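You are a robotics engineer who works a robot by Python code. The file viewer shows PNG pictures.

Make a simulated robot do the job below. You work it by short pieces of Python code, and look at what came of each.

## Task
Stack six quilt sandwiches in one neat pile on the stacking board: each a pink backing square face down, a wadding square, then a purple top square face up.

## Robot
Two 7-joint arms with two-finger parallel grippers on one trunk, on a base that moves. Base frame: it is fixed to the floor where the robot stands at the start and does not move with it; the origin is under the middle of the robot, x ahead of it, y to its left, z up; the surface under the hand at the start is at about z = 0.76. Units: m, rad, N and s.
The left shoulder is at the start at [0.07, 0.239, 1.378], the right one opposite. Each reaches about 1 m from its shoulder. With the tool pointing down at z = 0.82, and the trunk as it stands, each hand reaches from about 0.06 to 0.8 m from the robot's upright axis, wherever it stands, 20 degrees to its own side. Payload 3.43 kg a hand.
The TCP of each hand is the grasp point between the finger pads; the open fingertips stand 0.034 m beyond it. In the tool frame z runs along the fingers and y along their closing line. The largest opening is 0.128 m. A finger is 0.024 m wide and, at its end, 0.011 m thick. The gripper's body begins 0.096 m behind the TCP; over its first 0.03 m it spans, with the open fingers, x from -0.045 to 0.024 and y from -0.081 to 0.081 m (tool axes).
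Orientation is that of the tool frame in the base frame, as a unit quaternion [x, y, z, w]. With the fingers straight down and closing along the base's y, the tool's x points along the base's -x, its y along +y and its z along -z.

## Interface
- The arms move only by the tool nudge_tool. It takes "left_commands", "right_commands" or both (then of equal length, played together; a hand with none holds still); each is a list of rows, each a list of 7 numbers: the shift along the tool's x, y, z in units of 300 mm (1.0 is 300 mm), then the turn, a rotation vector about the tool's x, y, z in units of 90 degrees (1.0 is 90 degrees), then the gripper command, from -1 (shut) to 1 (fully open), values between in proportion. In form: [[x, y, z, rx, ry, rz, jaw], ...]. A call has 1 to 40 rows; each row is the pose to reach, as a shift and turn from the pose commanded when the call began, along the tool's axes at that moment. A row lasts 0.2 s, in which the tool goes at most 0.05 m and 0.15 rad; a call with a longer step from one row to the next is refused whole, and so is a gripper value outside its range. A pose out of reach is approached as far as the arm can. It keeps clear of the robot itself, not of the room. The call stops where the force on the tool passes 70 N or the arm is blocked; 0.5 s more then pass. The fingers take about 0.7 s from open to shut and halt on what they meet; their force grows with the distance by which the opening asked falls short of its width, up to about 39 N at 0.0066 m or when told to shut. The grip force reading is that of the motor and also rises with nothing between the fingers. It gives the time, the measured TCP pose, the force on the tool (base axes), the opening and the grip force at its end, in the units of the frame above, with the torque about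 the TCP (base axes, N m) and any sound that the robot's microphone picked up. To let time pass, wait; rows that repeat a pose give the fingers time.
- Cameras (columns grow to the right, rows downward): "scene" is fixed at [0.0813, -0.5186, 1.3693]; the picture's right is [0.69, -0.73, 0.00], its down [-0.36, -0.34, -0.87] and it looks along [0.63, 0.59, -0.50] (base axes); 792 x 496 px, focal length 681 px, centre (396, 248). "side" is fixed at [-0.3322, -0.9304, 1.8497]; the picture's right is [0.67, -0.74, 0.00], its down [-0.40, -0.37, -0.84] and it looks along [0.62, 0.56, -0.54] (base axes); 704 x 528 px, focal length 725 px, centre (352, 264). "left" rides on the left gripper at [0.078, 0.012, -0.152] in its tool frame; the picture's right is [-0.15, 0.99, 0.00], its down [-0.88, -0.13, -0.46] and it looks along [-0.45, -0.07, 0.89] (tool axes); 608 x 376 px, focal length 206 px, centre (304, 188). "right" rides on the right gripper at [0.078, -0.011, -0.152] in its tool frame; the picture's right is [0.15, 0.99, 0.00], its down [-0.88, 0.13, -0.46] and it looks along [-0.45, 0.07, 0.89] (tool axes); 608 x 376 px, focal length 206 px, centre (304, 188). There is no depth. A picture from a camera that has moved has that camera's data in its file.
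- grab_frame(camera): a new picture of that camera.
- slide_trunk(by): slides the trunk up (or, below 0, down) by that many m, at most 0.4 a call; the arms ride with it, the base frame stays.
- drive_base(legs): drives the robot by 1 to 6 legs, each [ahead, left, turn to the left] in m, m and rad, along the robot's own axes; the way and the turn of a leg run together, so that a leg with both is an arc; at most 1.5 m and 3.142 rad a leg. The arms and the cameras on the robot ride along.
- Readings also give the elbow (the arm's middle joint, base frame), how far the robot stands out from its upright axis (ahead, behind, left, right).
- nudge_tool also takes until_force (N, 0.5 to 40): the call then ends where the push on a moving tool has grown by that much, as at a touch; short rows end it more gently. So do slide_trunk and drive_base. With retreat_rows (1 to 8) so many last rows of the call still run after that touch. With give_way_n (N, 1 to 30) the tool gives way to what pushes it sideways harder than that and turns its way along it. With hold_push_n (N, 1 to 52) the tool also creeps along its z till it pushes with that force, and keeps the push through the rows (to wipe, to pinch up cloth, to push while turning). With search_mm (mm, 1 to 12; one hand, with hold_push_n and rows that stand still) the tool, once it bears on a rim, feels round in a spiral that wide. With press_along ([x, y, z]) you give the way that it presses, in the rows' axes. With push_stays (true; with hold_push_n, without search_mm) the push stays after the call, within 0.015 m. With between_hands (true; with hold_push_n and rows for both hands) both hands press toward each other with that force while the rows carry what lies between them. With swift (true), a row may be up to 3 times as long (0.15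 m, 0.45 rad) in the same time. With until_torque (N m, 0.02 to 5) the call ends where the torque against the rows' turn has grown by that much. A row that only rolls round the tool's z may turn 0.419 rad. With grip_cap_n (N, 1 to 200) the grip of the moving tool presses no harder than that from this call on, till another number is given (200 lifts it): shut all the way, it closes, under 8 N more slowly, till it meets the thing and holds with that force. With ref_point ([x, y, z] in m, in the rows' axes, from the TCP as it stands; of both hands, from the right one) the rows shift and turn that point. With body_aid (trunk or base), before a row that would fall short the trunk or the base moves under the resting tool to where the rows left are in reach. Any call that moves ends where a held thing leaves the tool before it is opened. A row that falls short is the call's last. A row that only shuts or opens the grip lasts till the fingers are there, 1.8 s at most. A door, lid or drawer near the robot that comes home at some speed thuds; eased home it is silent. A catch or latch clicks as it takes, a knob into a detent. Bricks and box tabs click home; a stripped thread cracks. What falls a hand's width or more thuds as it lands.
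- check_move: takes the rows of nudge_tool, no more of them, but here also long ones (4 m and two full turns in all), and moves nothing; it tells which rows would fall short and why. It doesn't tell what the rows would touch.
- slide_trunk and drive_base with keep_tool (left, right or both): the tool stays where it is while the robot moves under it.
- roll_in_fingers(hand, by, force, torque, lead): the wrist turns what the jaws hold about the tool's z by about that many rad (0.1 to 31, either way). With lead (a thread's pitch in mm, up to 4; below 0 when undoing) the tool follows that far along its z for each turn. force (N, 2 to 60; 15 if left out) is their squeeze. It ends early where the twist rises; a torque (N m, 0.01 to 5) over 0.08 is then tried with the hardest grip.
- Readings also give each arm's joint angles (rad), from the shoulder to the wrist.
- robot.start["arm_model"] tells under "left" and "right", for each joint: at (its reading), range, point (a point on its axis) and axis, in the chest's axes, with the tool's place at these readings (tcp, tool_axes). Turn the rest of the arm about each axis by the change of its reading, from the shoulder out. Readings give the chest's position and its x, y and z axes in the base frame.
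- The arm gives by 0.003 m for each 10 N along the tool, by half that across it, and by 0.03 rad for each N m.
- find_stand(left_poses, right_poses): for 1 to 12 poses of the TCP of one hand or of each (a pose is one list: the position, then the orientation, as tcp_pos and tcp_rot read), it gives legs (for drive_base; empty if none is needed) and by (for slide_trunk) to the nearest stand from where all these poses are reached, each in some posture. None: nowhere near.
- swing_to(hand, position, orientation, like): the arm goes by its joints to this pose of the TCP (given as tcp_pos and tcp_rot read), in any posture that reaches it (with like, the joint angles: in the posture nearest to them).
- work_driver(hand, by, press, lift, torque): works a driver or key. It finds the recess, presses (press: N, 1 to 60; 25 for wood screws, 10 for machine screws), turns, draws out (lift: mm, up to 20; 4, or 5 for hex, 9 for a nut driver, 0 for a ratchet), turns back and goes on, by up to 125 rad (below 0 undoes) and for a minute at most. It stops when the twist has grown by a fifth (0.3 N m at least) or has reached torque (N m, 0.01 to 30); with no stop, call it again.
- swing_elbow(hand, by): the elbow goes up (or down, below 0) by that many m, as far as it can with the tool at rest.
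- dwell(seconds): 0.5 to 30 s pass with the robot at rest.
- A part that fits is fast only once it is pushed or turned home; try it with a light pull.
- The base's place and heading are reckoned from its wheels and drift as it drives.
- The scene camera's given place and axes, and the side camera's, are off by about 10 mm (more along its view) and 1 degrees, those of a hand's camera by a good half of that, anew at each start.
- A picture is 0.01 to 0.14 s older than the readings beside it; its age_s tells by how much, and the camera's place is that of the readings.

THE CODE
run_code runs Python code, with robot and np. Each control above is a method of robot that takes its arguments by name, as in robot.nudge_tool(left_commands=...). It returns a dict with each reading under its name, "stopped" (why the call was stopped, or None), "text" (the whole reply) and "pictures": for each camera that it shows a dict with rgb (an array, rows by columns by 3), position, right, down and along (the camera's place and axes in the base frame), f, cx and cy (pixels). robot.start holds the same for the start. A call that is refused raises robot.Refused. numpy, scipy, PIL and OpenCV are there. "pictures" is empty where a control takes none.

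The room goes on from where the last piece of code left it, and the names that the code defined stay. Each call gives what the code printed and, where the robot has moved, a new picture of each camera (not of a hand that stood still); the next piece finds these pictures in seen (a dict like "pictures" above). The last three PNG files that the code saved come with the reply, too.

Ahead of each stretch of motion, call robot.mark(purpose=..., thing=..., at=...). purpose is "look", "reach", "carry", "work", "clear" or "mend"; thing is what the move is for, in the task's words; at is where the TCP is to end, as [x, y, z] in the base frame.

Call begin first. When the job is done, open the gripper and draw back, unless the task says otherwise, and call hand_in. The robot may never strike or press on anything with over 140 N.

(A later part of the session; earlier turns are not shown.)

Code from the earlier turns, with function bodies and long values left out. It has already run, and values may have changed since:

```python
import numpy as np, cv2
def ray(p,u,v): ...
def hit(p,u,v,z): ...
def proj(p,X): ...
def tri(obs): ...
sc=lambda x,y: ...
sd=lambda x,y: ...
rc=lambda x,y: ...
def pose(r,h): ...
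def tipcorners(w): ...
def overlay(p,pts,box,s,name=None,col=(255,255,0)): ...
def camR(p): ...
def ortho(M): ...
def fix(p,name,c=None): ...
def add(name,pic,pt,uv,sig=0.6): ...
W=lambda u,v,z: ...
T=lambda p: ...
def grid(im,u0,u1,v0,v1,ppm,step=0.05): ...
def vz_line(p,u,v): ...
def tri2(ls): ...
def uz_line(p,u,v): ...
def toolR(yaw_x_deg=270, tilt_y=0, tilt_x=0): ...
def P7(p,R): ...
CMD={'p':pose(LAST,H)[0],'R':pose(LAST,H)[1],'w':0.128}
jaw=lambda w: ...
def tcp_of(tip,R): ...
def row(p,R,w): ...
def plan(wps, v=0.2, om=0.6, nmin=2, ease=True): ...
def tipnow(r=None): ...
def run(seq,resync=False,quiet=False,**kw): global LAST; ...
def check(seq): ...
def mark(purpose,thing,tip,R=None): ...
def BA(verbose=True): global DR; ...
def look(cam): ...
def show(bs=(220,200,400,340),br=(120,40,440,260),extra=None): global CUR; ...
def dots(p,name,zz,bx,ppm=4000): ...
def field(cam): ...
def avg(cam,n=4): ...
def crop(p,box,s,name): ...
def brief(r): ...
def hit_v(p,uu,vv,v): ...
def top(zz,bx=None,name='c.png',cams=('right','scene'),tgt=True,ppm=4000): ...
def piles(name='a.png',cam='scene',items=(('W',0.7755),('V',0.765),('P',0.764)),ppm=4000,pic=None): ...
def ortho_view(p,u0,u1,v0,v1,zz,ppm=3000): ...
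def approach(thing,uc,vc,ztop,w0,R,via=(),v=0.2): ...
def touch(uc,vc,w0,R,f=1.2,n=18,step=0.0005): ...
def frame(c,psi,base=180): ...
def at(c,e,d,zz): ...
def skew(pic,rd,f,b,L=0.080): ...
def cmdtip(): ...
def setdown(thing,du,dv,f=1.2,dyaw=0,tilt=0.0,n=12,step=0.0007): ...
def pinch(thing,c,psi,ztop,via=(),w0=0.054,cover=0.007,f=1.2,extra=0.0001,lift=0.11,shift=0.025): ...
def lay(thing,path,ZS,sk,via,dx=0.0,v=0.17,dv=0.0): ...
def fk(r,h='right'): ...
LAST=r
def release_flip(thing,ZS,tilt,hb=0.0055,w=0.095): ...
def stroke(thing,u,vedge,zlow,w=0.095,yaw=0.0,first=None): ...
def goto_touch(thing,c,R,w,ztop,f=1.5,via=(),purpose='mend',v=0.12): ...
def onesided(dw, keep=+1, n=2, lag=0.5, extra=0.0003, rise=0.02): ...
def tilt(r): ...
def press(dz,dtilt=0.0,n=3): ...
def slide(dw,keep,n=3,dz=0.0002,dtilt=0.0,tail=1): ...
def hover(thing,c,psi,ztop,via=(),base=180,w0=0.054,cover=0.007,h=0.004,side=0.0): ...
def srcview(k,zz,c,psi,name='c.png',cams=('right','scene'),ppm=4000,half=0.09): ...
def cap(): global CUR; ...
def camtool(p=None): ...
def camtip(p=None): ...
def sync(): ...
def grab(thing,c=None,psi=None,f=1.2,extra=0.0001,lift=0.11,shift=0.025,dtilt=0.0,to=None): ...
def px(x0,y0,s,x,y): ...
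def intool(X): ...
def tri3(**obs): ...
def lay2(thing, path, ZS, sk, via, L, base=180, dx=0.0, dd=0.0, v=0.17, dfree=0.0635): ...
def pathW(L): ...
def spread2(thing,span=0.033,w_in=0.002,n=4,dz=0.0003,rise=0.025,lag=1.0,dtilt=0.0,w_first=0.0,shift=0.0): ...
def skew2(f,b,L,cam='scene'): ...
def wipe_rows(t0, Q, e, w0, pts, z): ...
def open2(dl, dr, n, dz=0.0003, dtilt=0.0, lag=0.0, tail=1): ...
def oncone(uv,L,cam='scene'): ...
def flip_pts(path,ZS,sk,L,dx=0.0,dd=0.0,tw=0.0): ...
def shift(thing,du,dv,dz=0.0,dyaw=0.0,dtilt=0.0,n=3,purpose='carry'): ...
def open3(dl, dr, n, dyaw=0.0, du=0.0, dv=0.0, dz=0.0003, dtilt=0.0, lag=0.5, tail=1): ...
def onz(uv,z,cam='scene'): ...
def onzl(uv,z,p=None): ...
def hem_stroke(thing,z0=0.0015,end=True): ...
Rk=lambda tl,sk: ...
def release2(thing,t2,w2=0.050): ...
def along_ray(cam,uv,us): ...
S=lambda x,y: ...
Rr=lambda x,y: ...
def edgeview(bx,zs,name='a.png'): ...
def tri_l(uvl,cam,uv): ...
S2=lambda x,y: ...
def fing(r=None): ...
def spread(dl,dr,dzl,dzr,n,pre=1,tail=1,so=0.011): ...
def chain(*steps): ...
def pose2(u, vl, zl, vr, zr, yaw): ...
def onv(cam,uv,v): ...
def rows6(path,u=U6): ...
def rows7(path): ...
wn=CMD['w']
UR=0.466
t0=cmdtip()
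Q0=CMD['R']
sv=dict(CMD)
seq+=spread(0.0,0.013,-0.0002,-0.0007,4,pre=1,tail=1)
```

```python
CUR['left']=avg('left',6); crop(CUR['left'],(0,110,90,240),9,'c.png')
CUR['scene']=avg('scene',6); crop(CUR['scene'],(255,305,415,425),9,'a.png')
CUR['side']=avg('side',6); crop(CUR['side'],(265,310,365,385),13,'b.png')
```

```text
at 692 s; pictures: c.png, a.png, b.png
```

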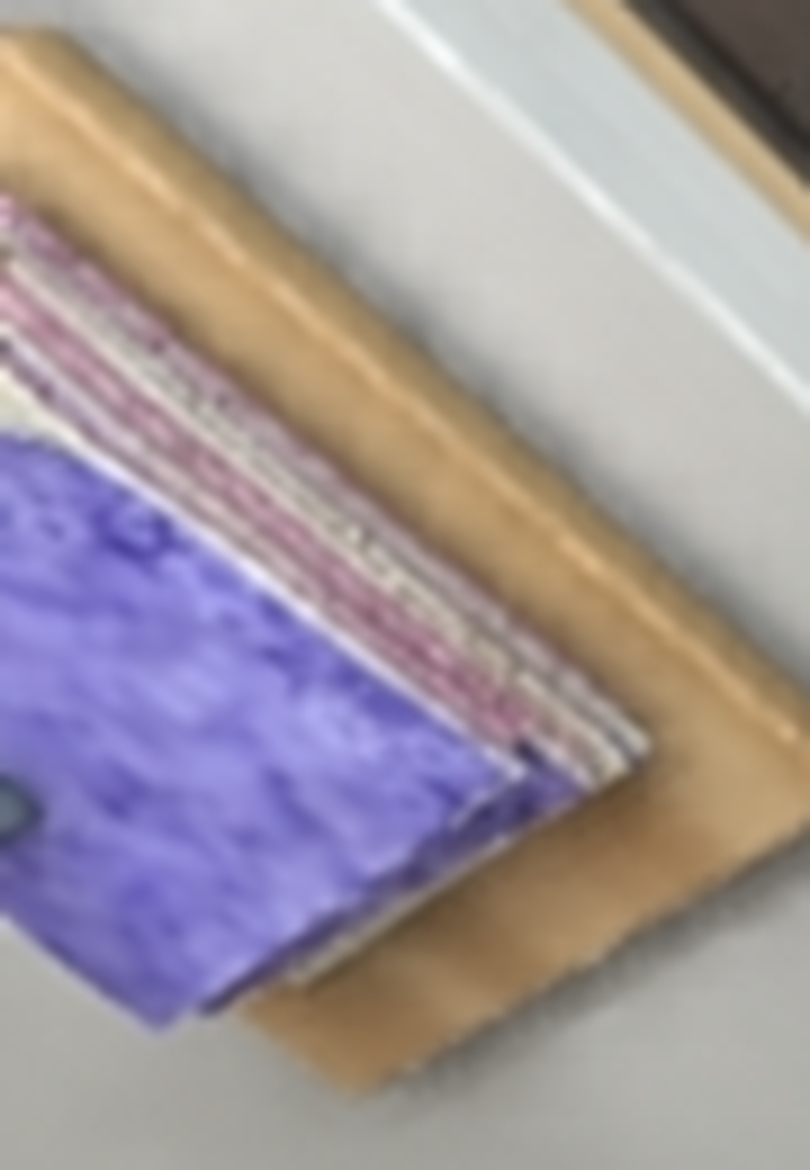

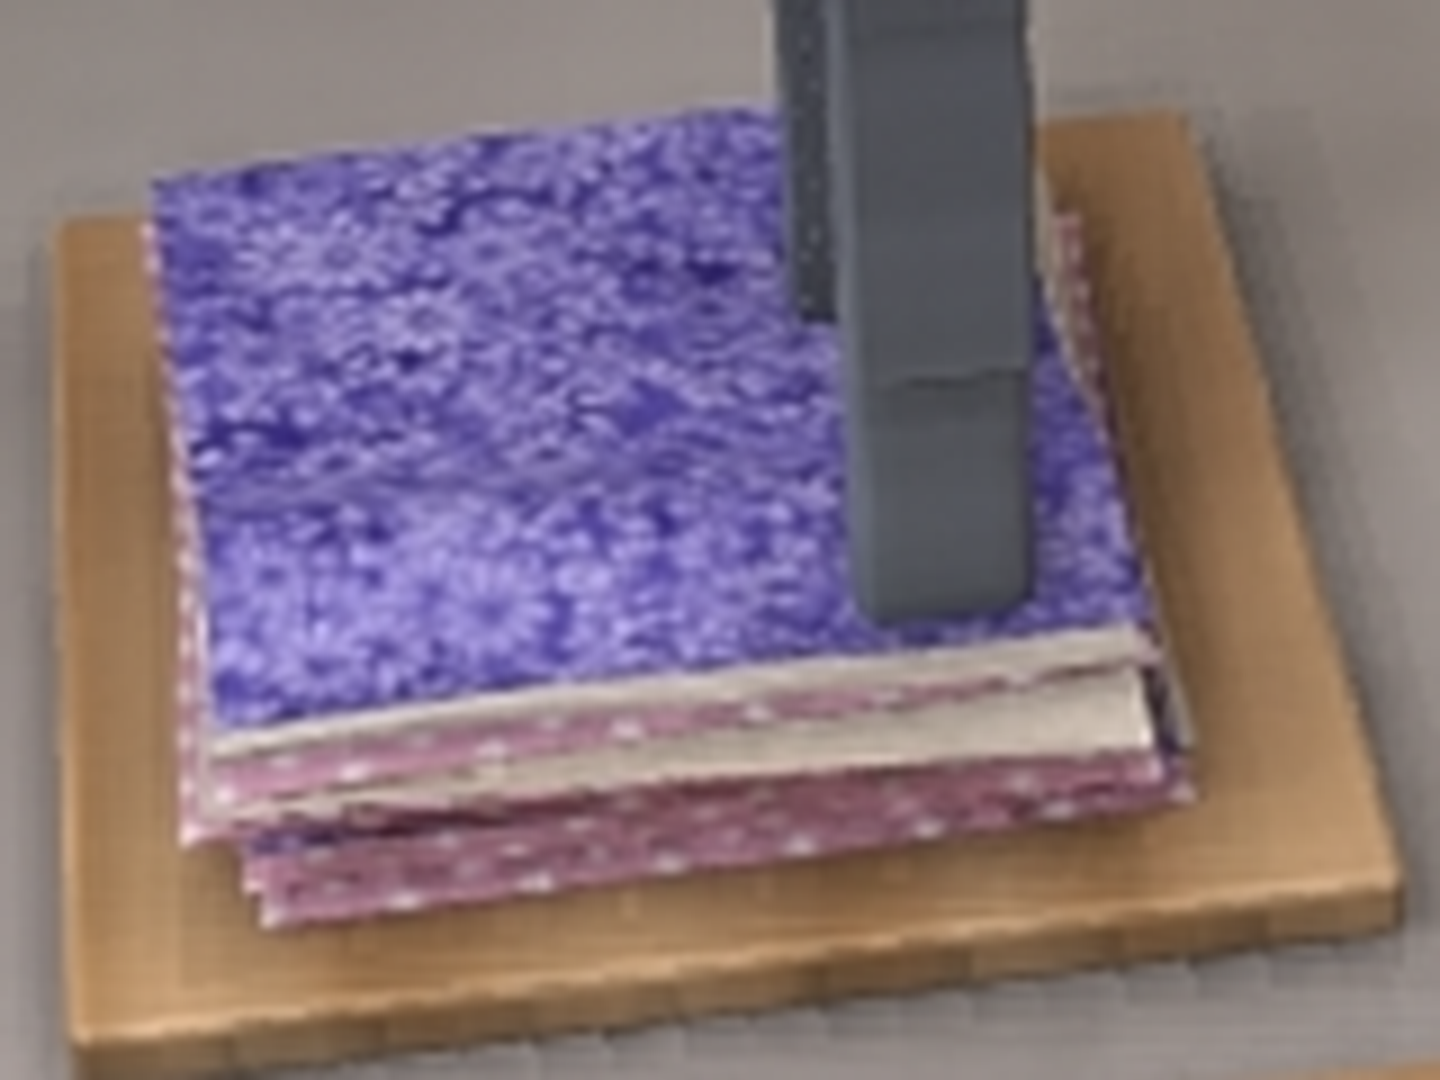

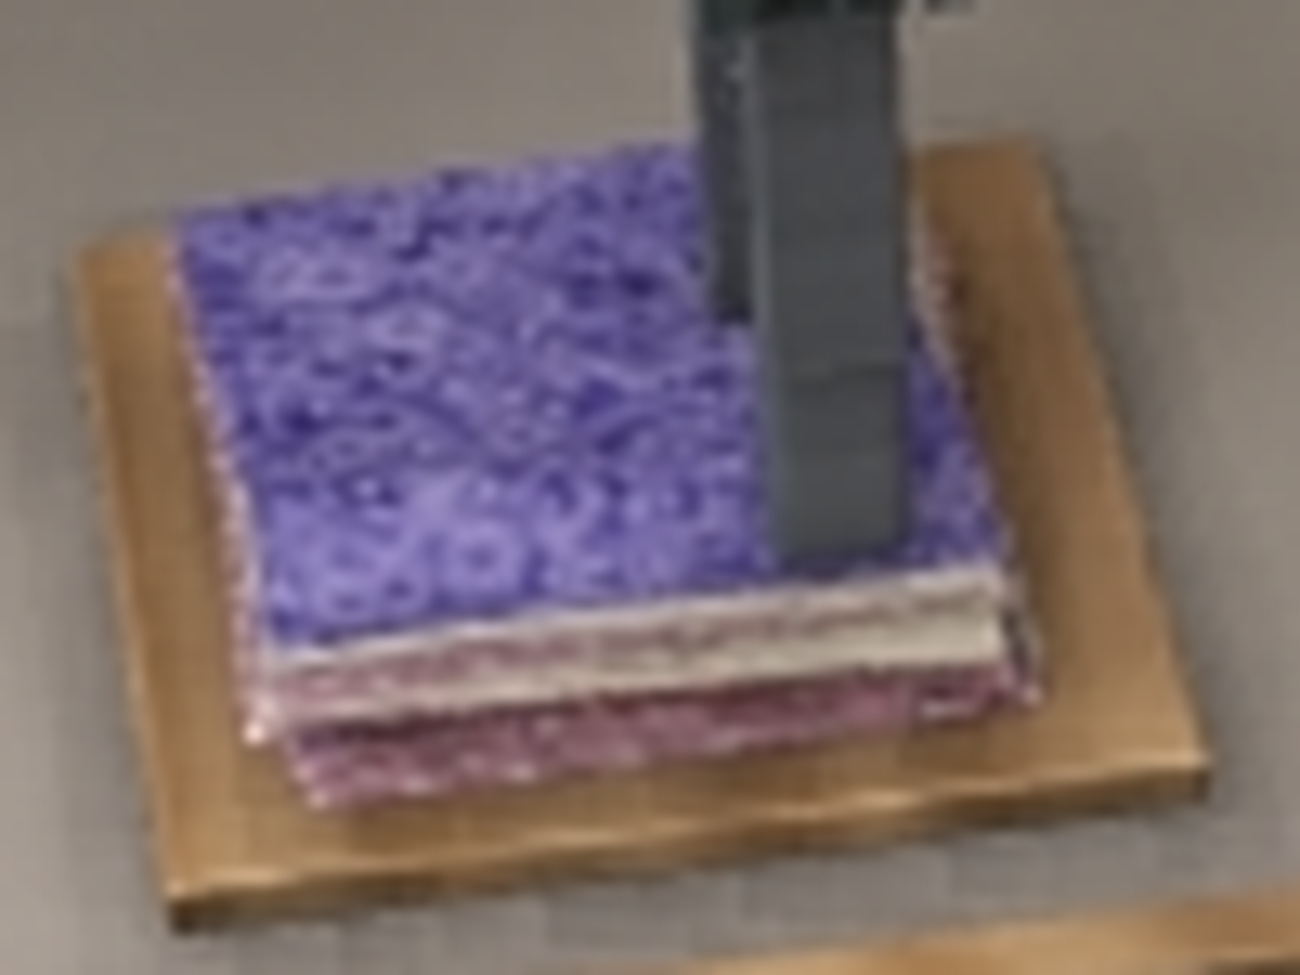

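```python
def onu(cam,uv,u):
    p=fix(CUR[cam],cam); d=ray(p,*uv); P0=T(p['position']); D=T(p['position']+d)-P0
    return (P0+D*(u-P0[0])/D[0]).round(4)
for nm,p,u in (('purple FL',(505,765),0.3652),('p',(300,612),0.366),('p',(150,505),0.367),('p',(60,445),0.368),('p',(2,437),0.3685),('wad',(2,368),0.368),('wad',(150,492),0.367)):
    print(nm,onu('left',px(0,110,9,*p),u))
CUR['right']=avg('right',4)
# height of the cloth by matching texture between the hand and scene cameras
def hmap(us,vs,zs=np.arange(0.796,0.816,0.0005),half=0.009,cams=('right','scene')):
    F={c:fix(CUR[c],c) for c in cams}; ppm=2000; bx=(0.35,0.51,0.26,0.42)
    S=[[cv2.GaussianBlur(cv2.cvtColor(np.ascontiguousarray(ortho_view(F[c],*bx,zz,ppm)).astype(np.uint8),cv2.COLOR_RGB2GRAY).astype(np.float32),(0,0),1.2) for c in cams] for zz in zs]
    out=np.zeros((len(us),len(vs))); q=out.copy(); h=int(half*ppm)
    for i,u in enumerate(us):
        for j,v_ in enumerate(vs):
            x=int((bx[3]-v_)*ppm); y=int((bx[1]-u)*ppm); sc=[]
            for a,b in S:
                A=a[y-h:y+h,x-h//2-2:x+h//2+2]; B=b[y-h-4:y+h+4,x-h//2-2:x+h//2+2]
                sc.append(cv2.matchTemplate(B,A,cv2.TM_CCOEFF_NORMED).max())
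            out[i,j]=zs[int(np.argmax(sc))]; q[i,j]=max(sc)
    return out,q
us=[0.44,0.42,0.40,0.38]; vs=np.arange(0.39,0.28,-0.01)
o,q=hmap(us,vs); np.set_printoptions(linewidth=200)
print(vs.round(2)); print(((o-0.8)*1000).round(1)); print(q.round(2))
```

```text
purple FL [0.3652 0.3963 0.7992]
p [0.366  0.3579 0.8004]
p [0.367  0.3326 0.8015]
p [0.368  0.3187 0.8024]
p [0.3685 0.3149 0.8071]
wad [0.368  0.3041 0.7984]
wad [0.367  0.3305 0.7998]
[0.39 0.38 0.37 0.36 0.35 0.34 0.33 0.32 0.31 0.3  0.29]
[[-0.  -1.  -1.5 -2.  -1.  -0.5 -0.   1.   3.5  3.   0.5]
 [-0.   0.5 -0.  -0.   0.5  0.5  0.5  1.5  5.   4.5  1.5]
 [ 0.5  0.5  0.5  0.5  0.5  0.5  1.   2.5  6.   6.5  2. ]
 [-0.   0.5  0.5  0.5  0.5  0.5  0.5  2.   7.5  8.   1. ]]
[[0.95 0.91 0.91 0.95 0.84 0.9  0.93 0.68 0.84 0.9  0.84]
 [0.93 0.96 0.95 0.89 0.94 0.89 0.92 0.67 0.7  0.73 0.91]
 [0.94 0.95 0.96 0.97 0.96 0.95 0.94 0.59 0.81 0.85 0.81]
 [0.97 0.96 0.97 0.97 0.96 0.97 0.95 0.54 0.64 0.78 0.71]]
at 692 s; pictures: none, as the robot has not moved
```

```python
sync(); CMD['w']=LAST['right_width']
t0=cmdtip(); Q0=CMD['R']; wn=CMD['w']
UF=0.388
seq=[(tcp_of(t0+[0,0,0.005],Q0),Q0,wn),(tcp_of(t0+[-0.006,0,0.013],Q0),Q0,wn)]
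seq+=[pose2(0.428,0.348,0.8160,0.2905,0.8178,180.5),pose2(UF+0.004,0.348,0.8130,0.2905,0.8150,180.5),pose2(UF,0.348,0.8055,0.2905,0.8075,180.5)]
print(check(seq))
mark('mend','purple top square',(UF,0.3192,0.8065),seq[-1][1])
r=run(seq); fing(); print('cmd',cmdtip().round(4))
show((240,280,420,420),(170,80,450,300)); top(0.801,name='c.png')
```

```text
every row is in reach
t 694.0 tip [0.3881 0.3187 0.8042] F [-0.54  0.72  0.1 ] w 0.0575 g 0.0 elb [0.65 0.17 1.21] chz 1.377 stop  []
+y [0.3878 0.3524 0.8042] -y [0.3886 0.284  0.8067] tilt (np.float64(2.07), np.float64(0.31)) F [ 0.53  0.72 -0.13] M [-0.   -0.   -0.01]
cmd [0.388  0.3192 0.8065]
at 694 s; pictures: scene, right, side, a.png, b.png, c.png
```

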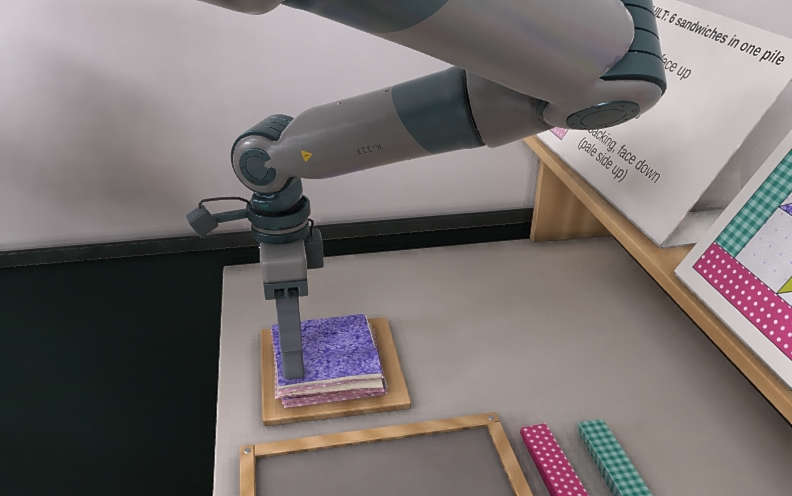

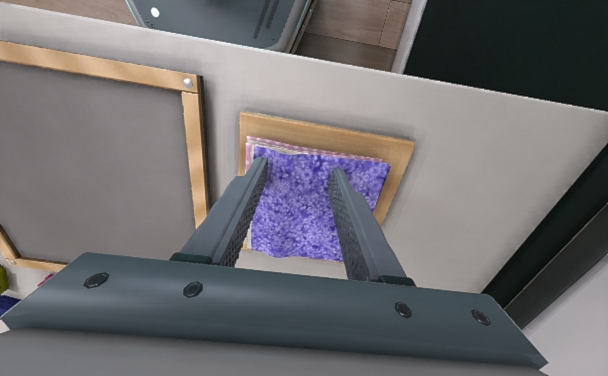

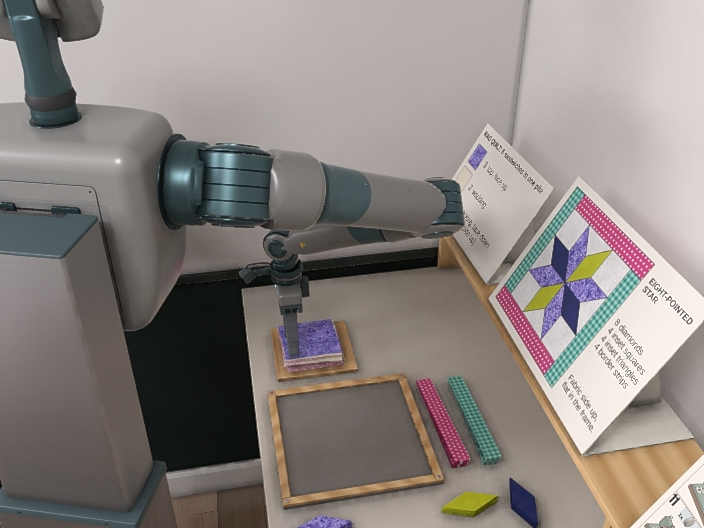

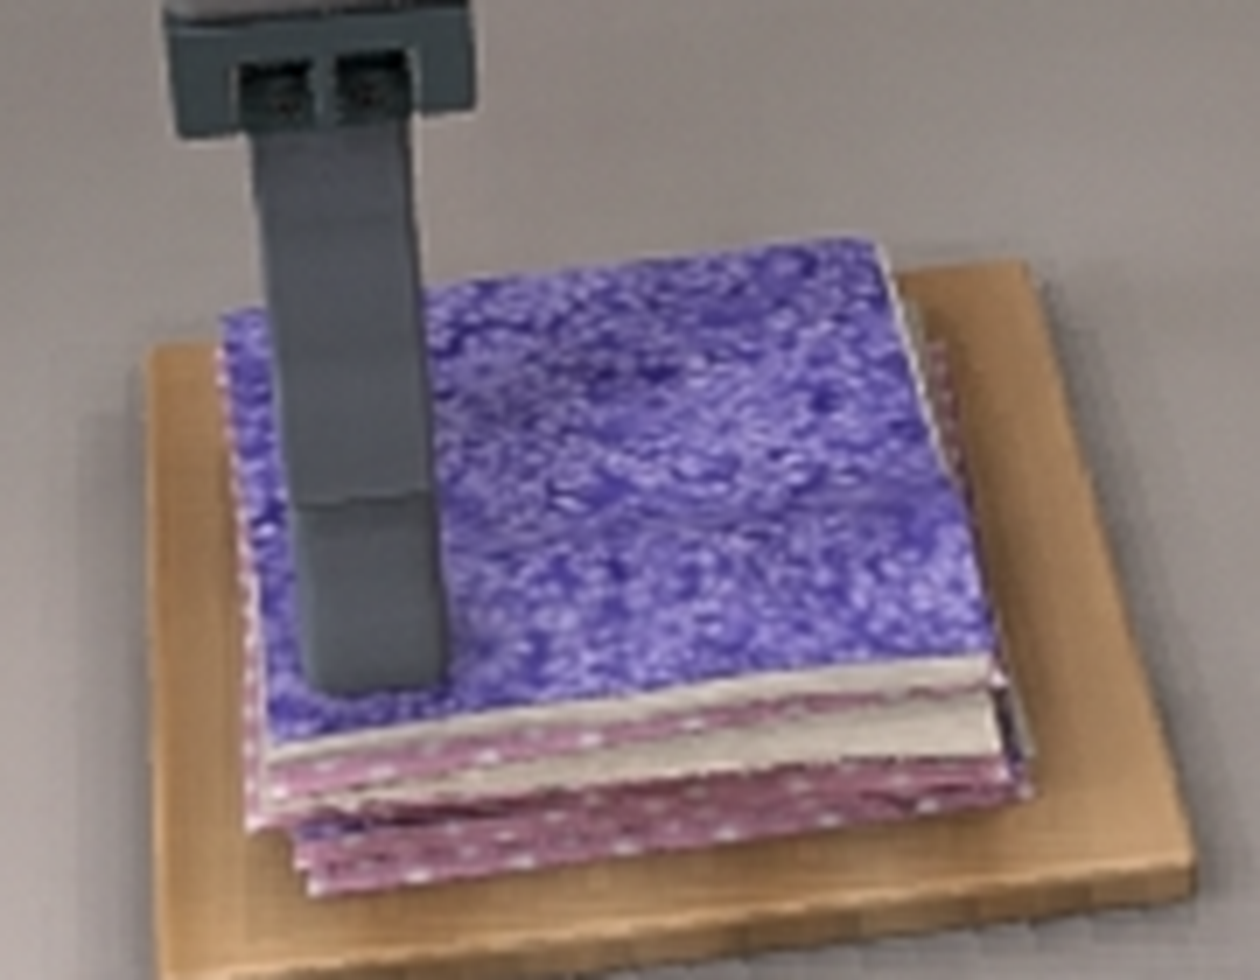

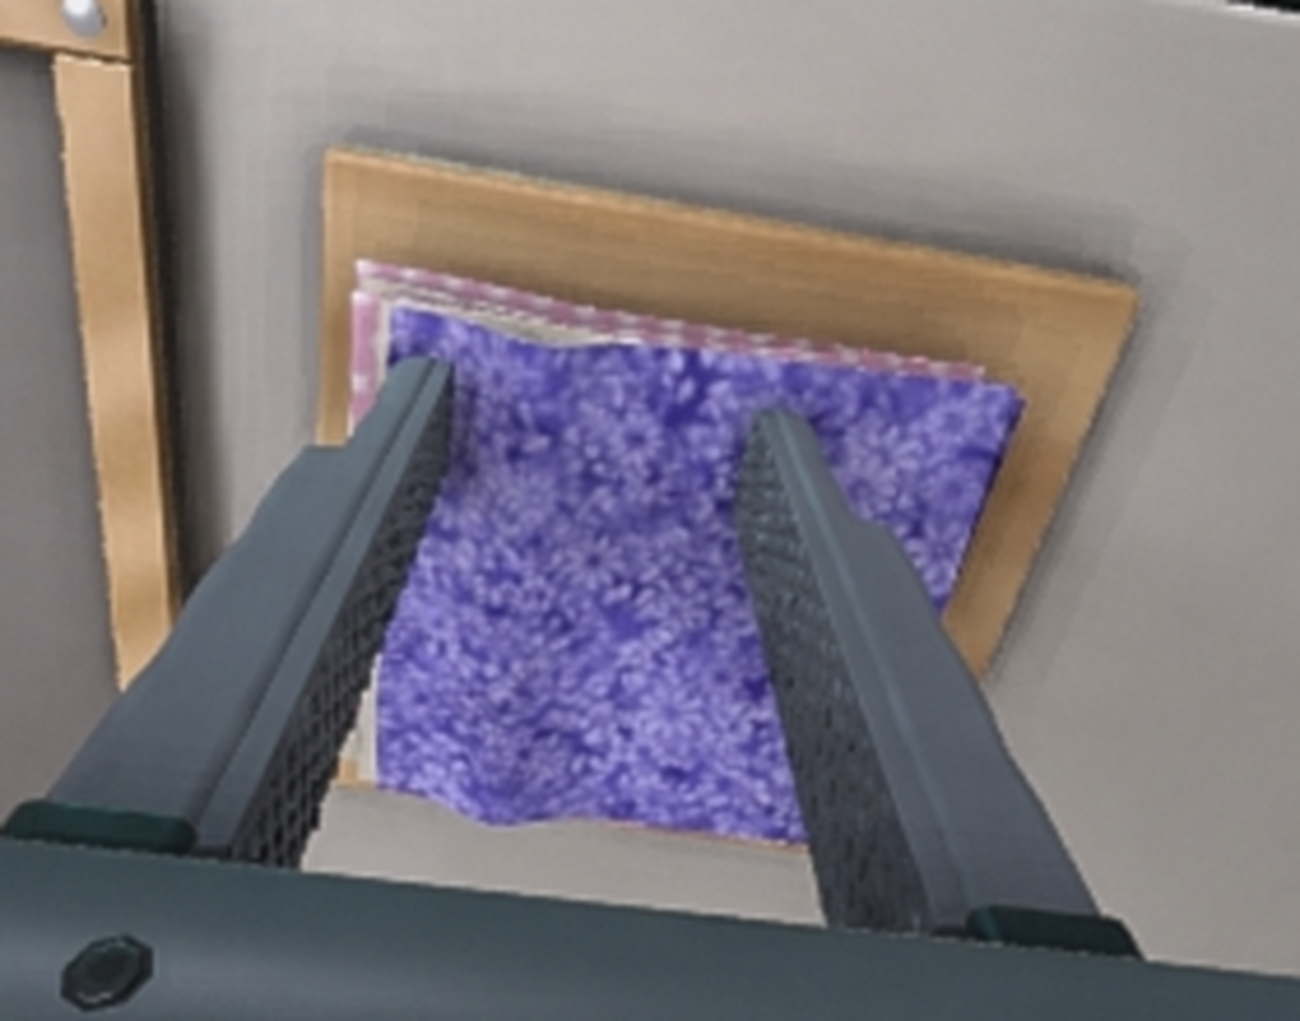

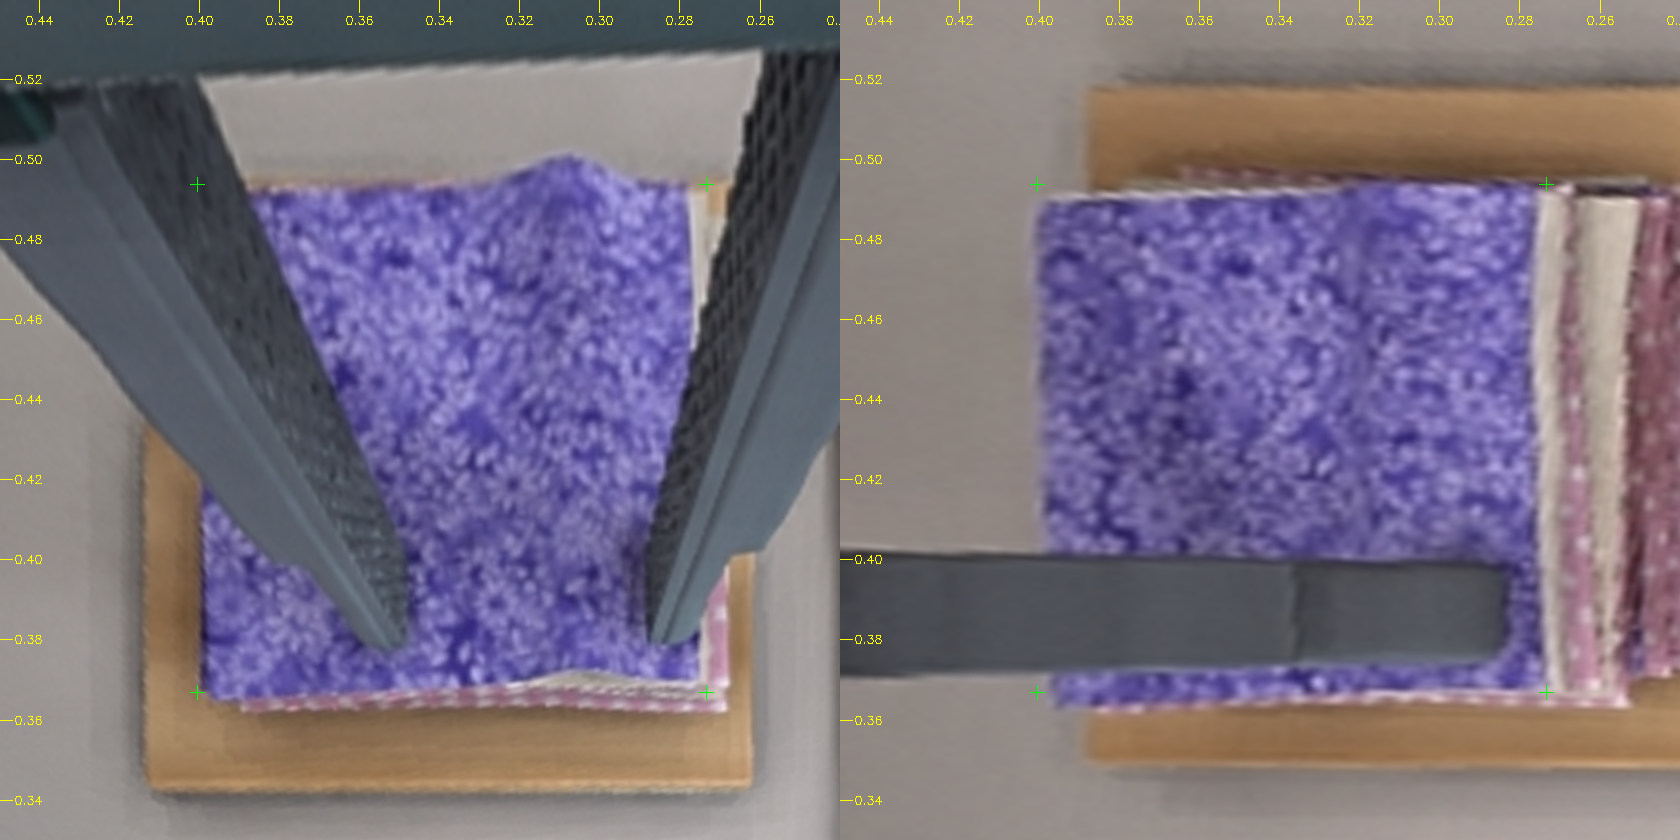

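```python
sync(); CMD['w']=0.0575
t0=cmdtip(); Q0=CMD['R']
seq=[(tcp_of(t0+[0,0.0015,dz],Q0),Q0,0.0575) for dz in (-0.003,-0.0053)]
sv=dict(CMD); CMD['p'],CMD['R'],CMD['w']=seq[-1]
seq+=spread(0.0,0.0066,0.0,-0.0005,2,pre=1,tail=1); CMD.update(sv)
mark('mend','purple top square',T(seq[-1][0]+0.034*seq[-1][1][:,2]),seq[-1][1])
r=run(seq); fing(); print('cmd',cmdtip().round(4))
show((240,280,420,420),(170,80,450,300)); top(0.801,name='c.png')
```

```text
t 695.4 tip [0.3882 0.3173 0.8004] F [0.16 0.62 1.2 ] w 0.0642 g 0.6 elb [0.65 0.16 1.21] chz 1.377 stop  []
+y [0.3874 0.3525 0.7995] -y [0.3881 0.2774 0.8015] tilt (np.float64(1.49), np.float64(0.25)) F [-0.17  0.59 -1.21] M [-0.066  0.012  0.02 ]
cmd [0.3883 0.3164 0.7999]
at 695 s; pictures: scene, right, side, a.png, b.png, c.png
```

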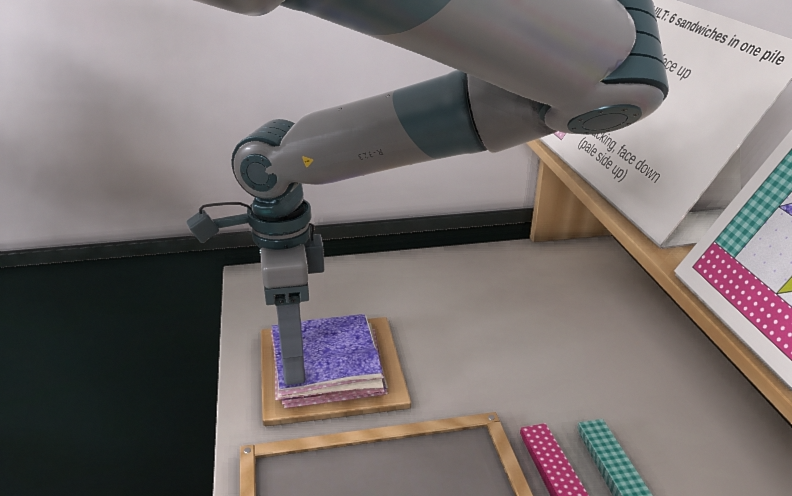

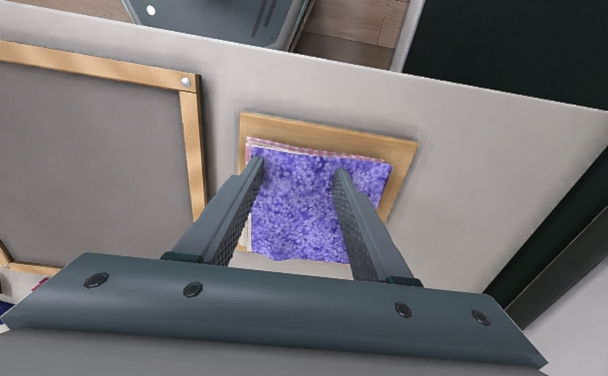

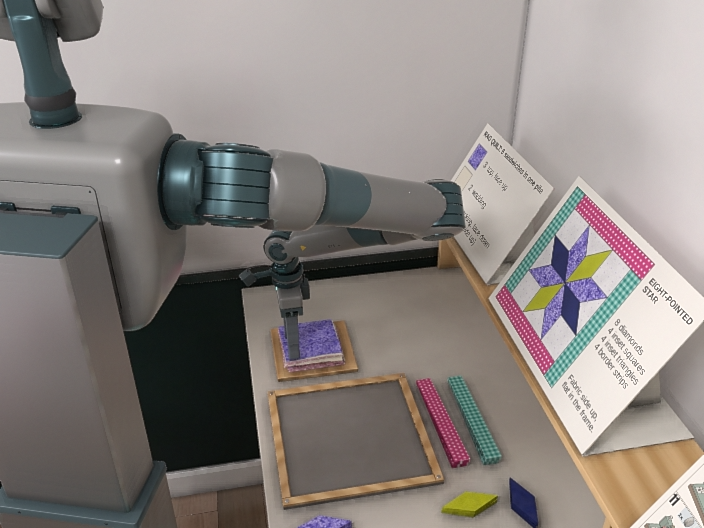

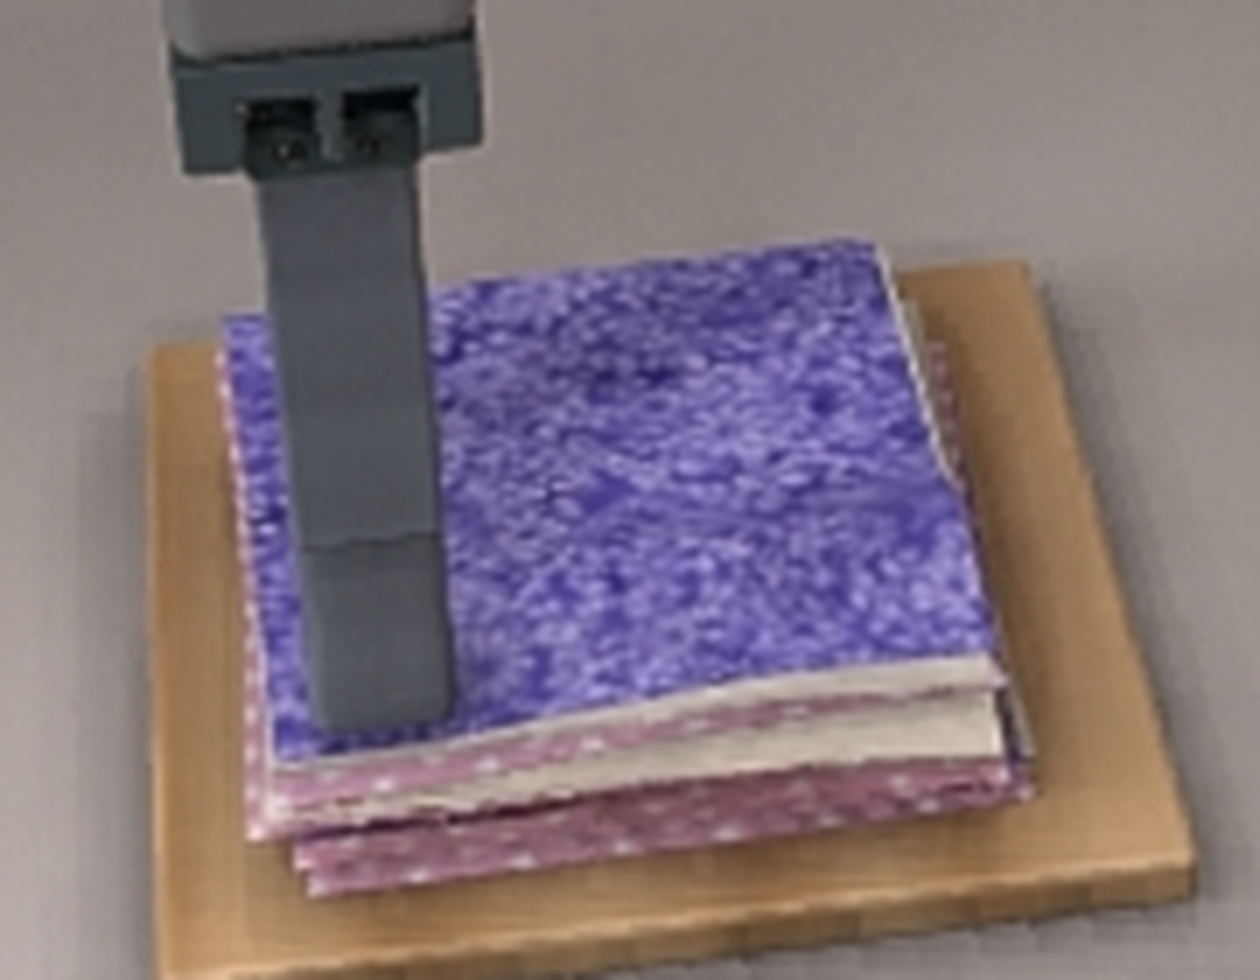

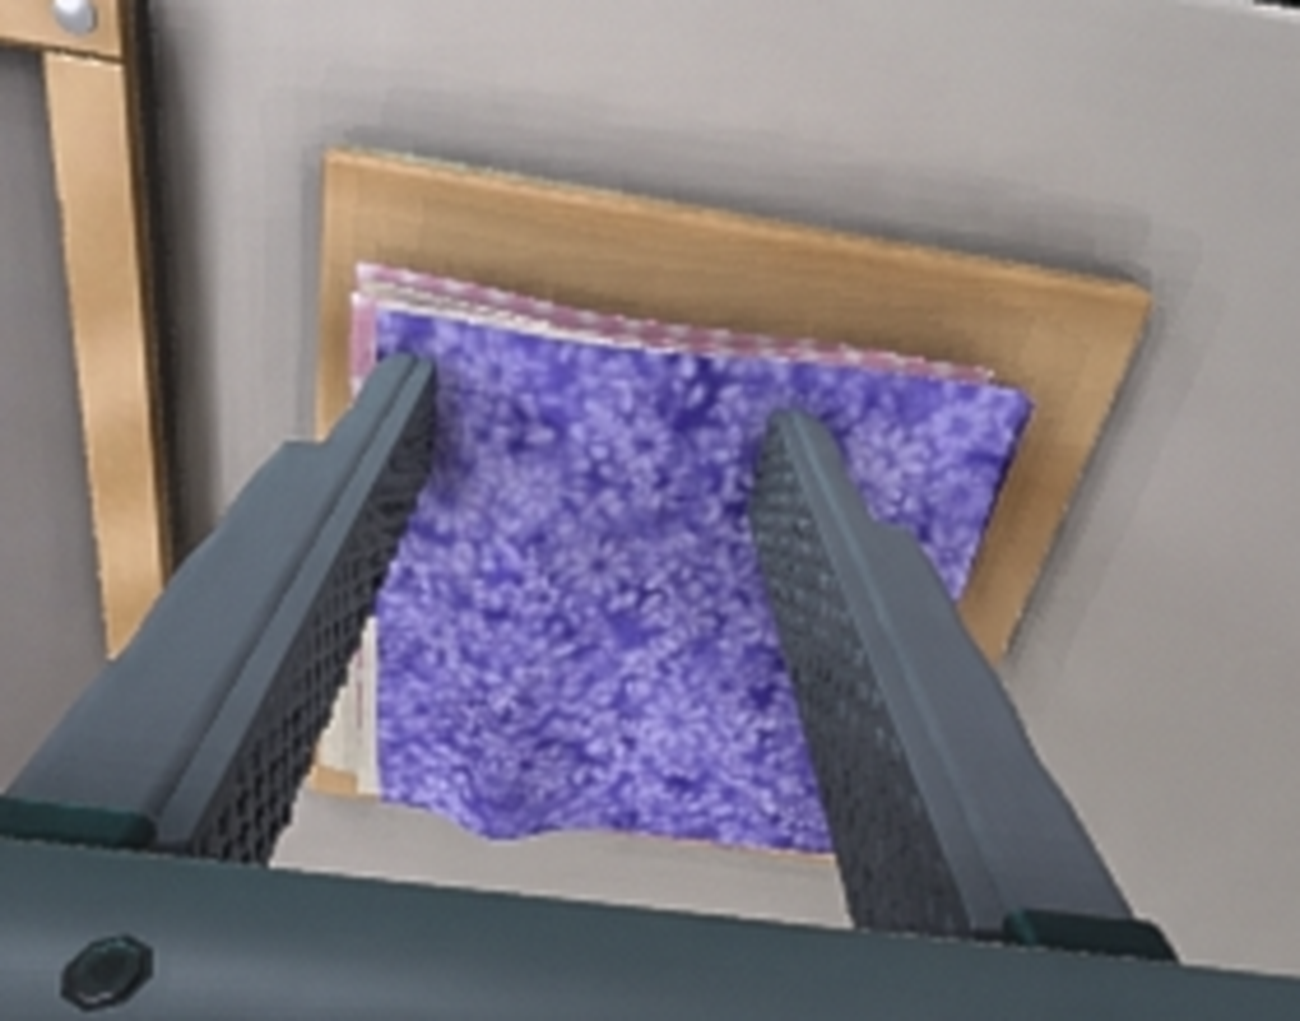

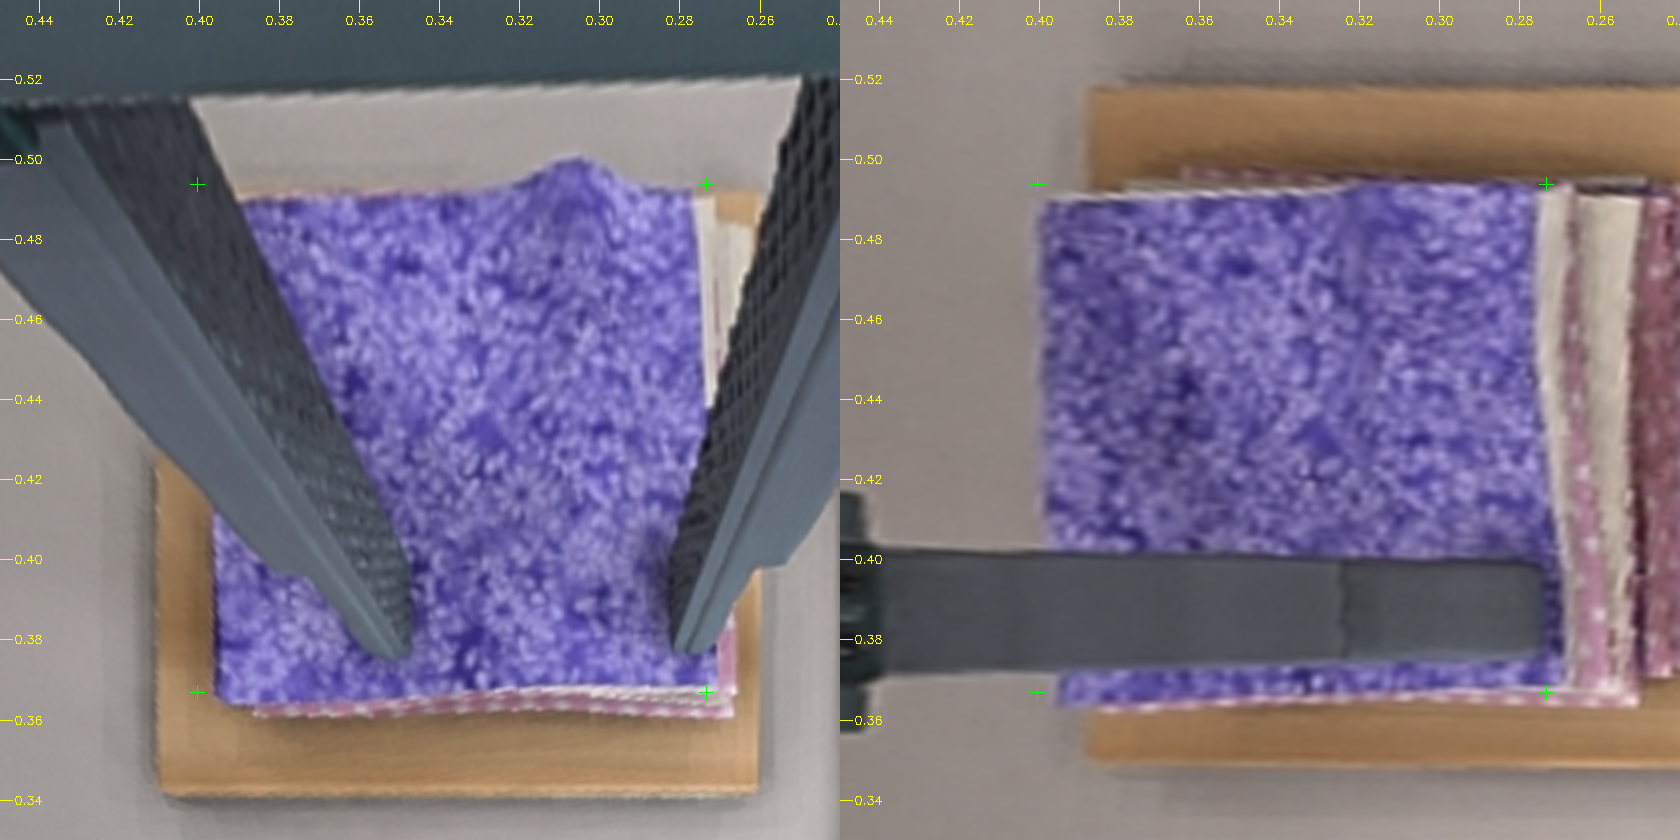

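```python
sync(); CMD['w']=LAST['right_width']
t0=cmdtip(); Q0=CMD['R']; wn=CMD['w']
UR=0.472
seq=[(tcp_of(t0+[0,0,0.005],Q0),Q0,wn),(tcp_of(t0+[0.006,0.001,0.013],Q0),Q0,wn)]
seq+=[pose2(0.432,0.3505,0.8160,0.2915,0.8178,180.5),pose2(UR-0.005,0.3505,0.8130,0.2915,0.8150,180.5),pose2(UR,0.3505,0.8060,0.2915,0.8080,180.5),pose2(UR,0.3505,0.8025,0.2915,0.8045,180.5),pose2(UR,0.3505,0.8002,0.2915,0.8022,180.5)]
sv=dict(CMD); CMD['p'],CMD['R'],CMD['w']=seq[-1]
seq+=spread(0.0,0.007,0.0,-0.0005,2,pre=1,tail=1); CMD.update(sv)
print(check(seq))
mark('mend','purple top square',T(seq[-1][0]+0.034*seq[-1][1][:,2]),seq[-1][1])
r=run(seq); fing(); print('cmd',cmdtip().round(4))
show((240,280,420,420),(170,20,450,240)); top(0.801,name='c.png')
```

```text
every row is in reach
t 697.9 tip [0.472  0.3201 0.8   ] F [-0.12  0.16  1.2 ] w 0.0658 g 0.1 elb [0.68 0.12 1.24] chz 1.377 stop  []
+y [0.473  0.356  0.8016] -y [0.4737 0.2793 0.8034] tilt (np.float64(1.3), np.float64(-0.3)) F [ 0.12  0.13 -1.2 ] M [-0.092 -0.006  0.04 ]
cmd [0.472  0.3175 0.8009]
at 698 s; pictures: scene, right, side, a.png, b.png, c.png
```

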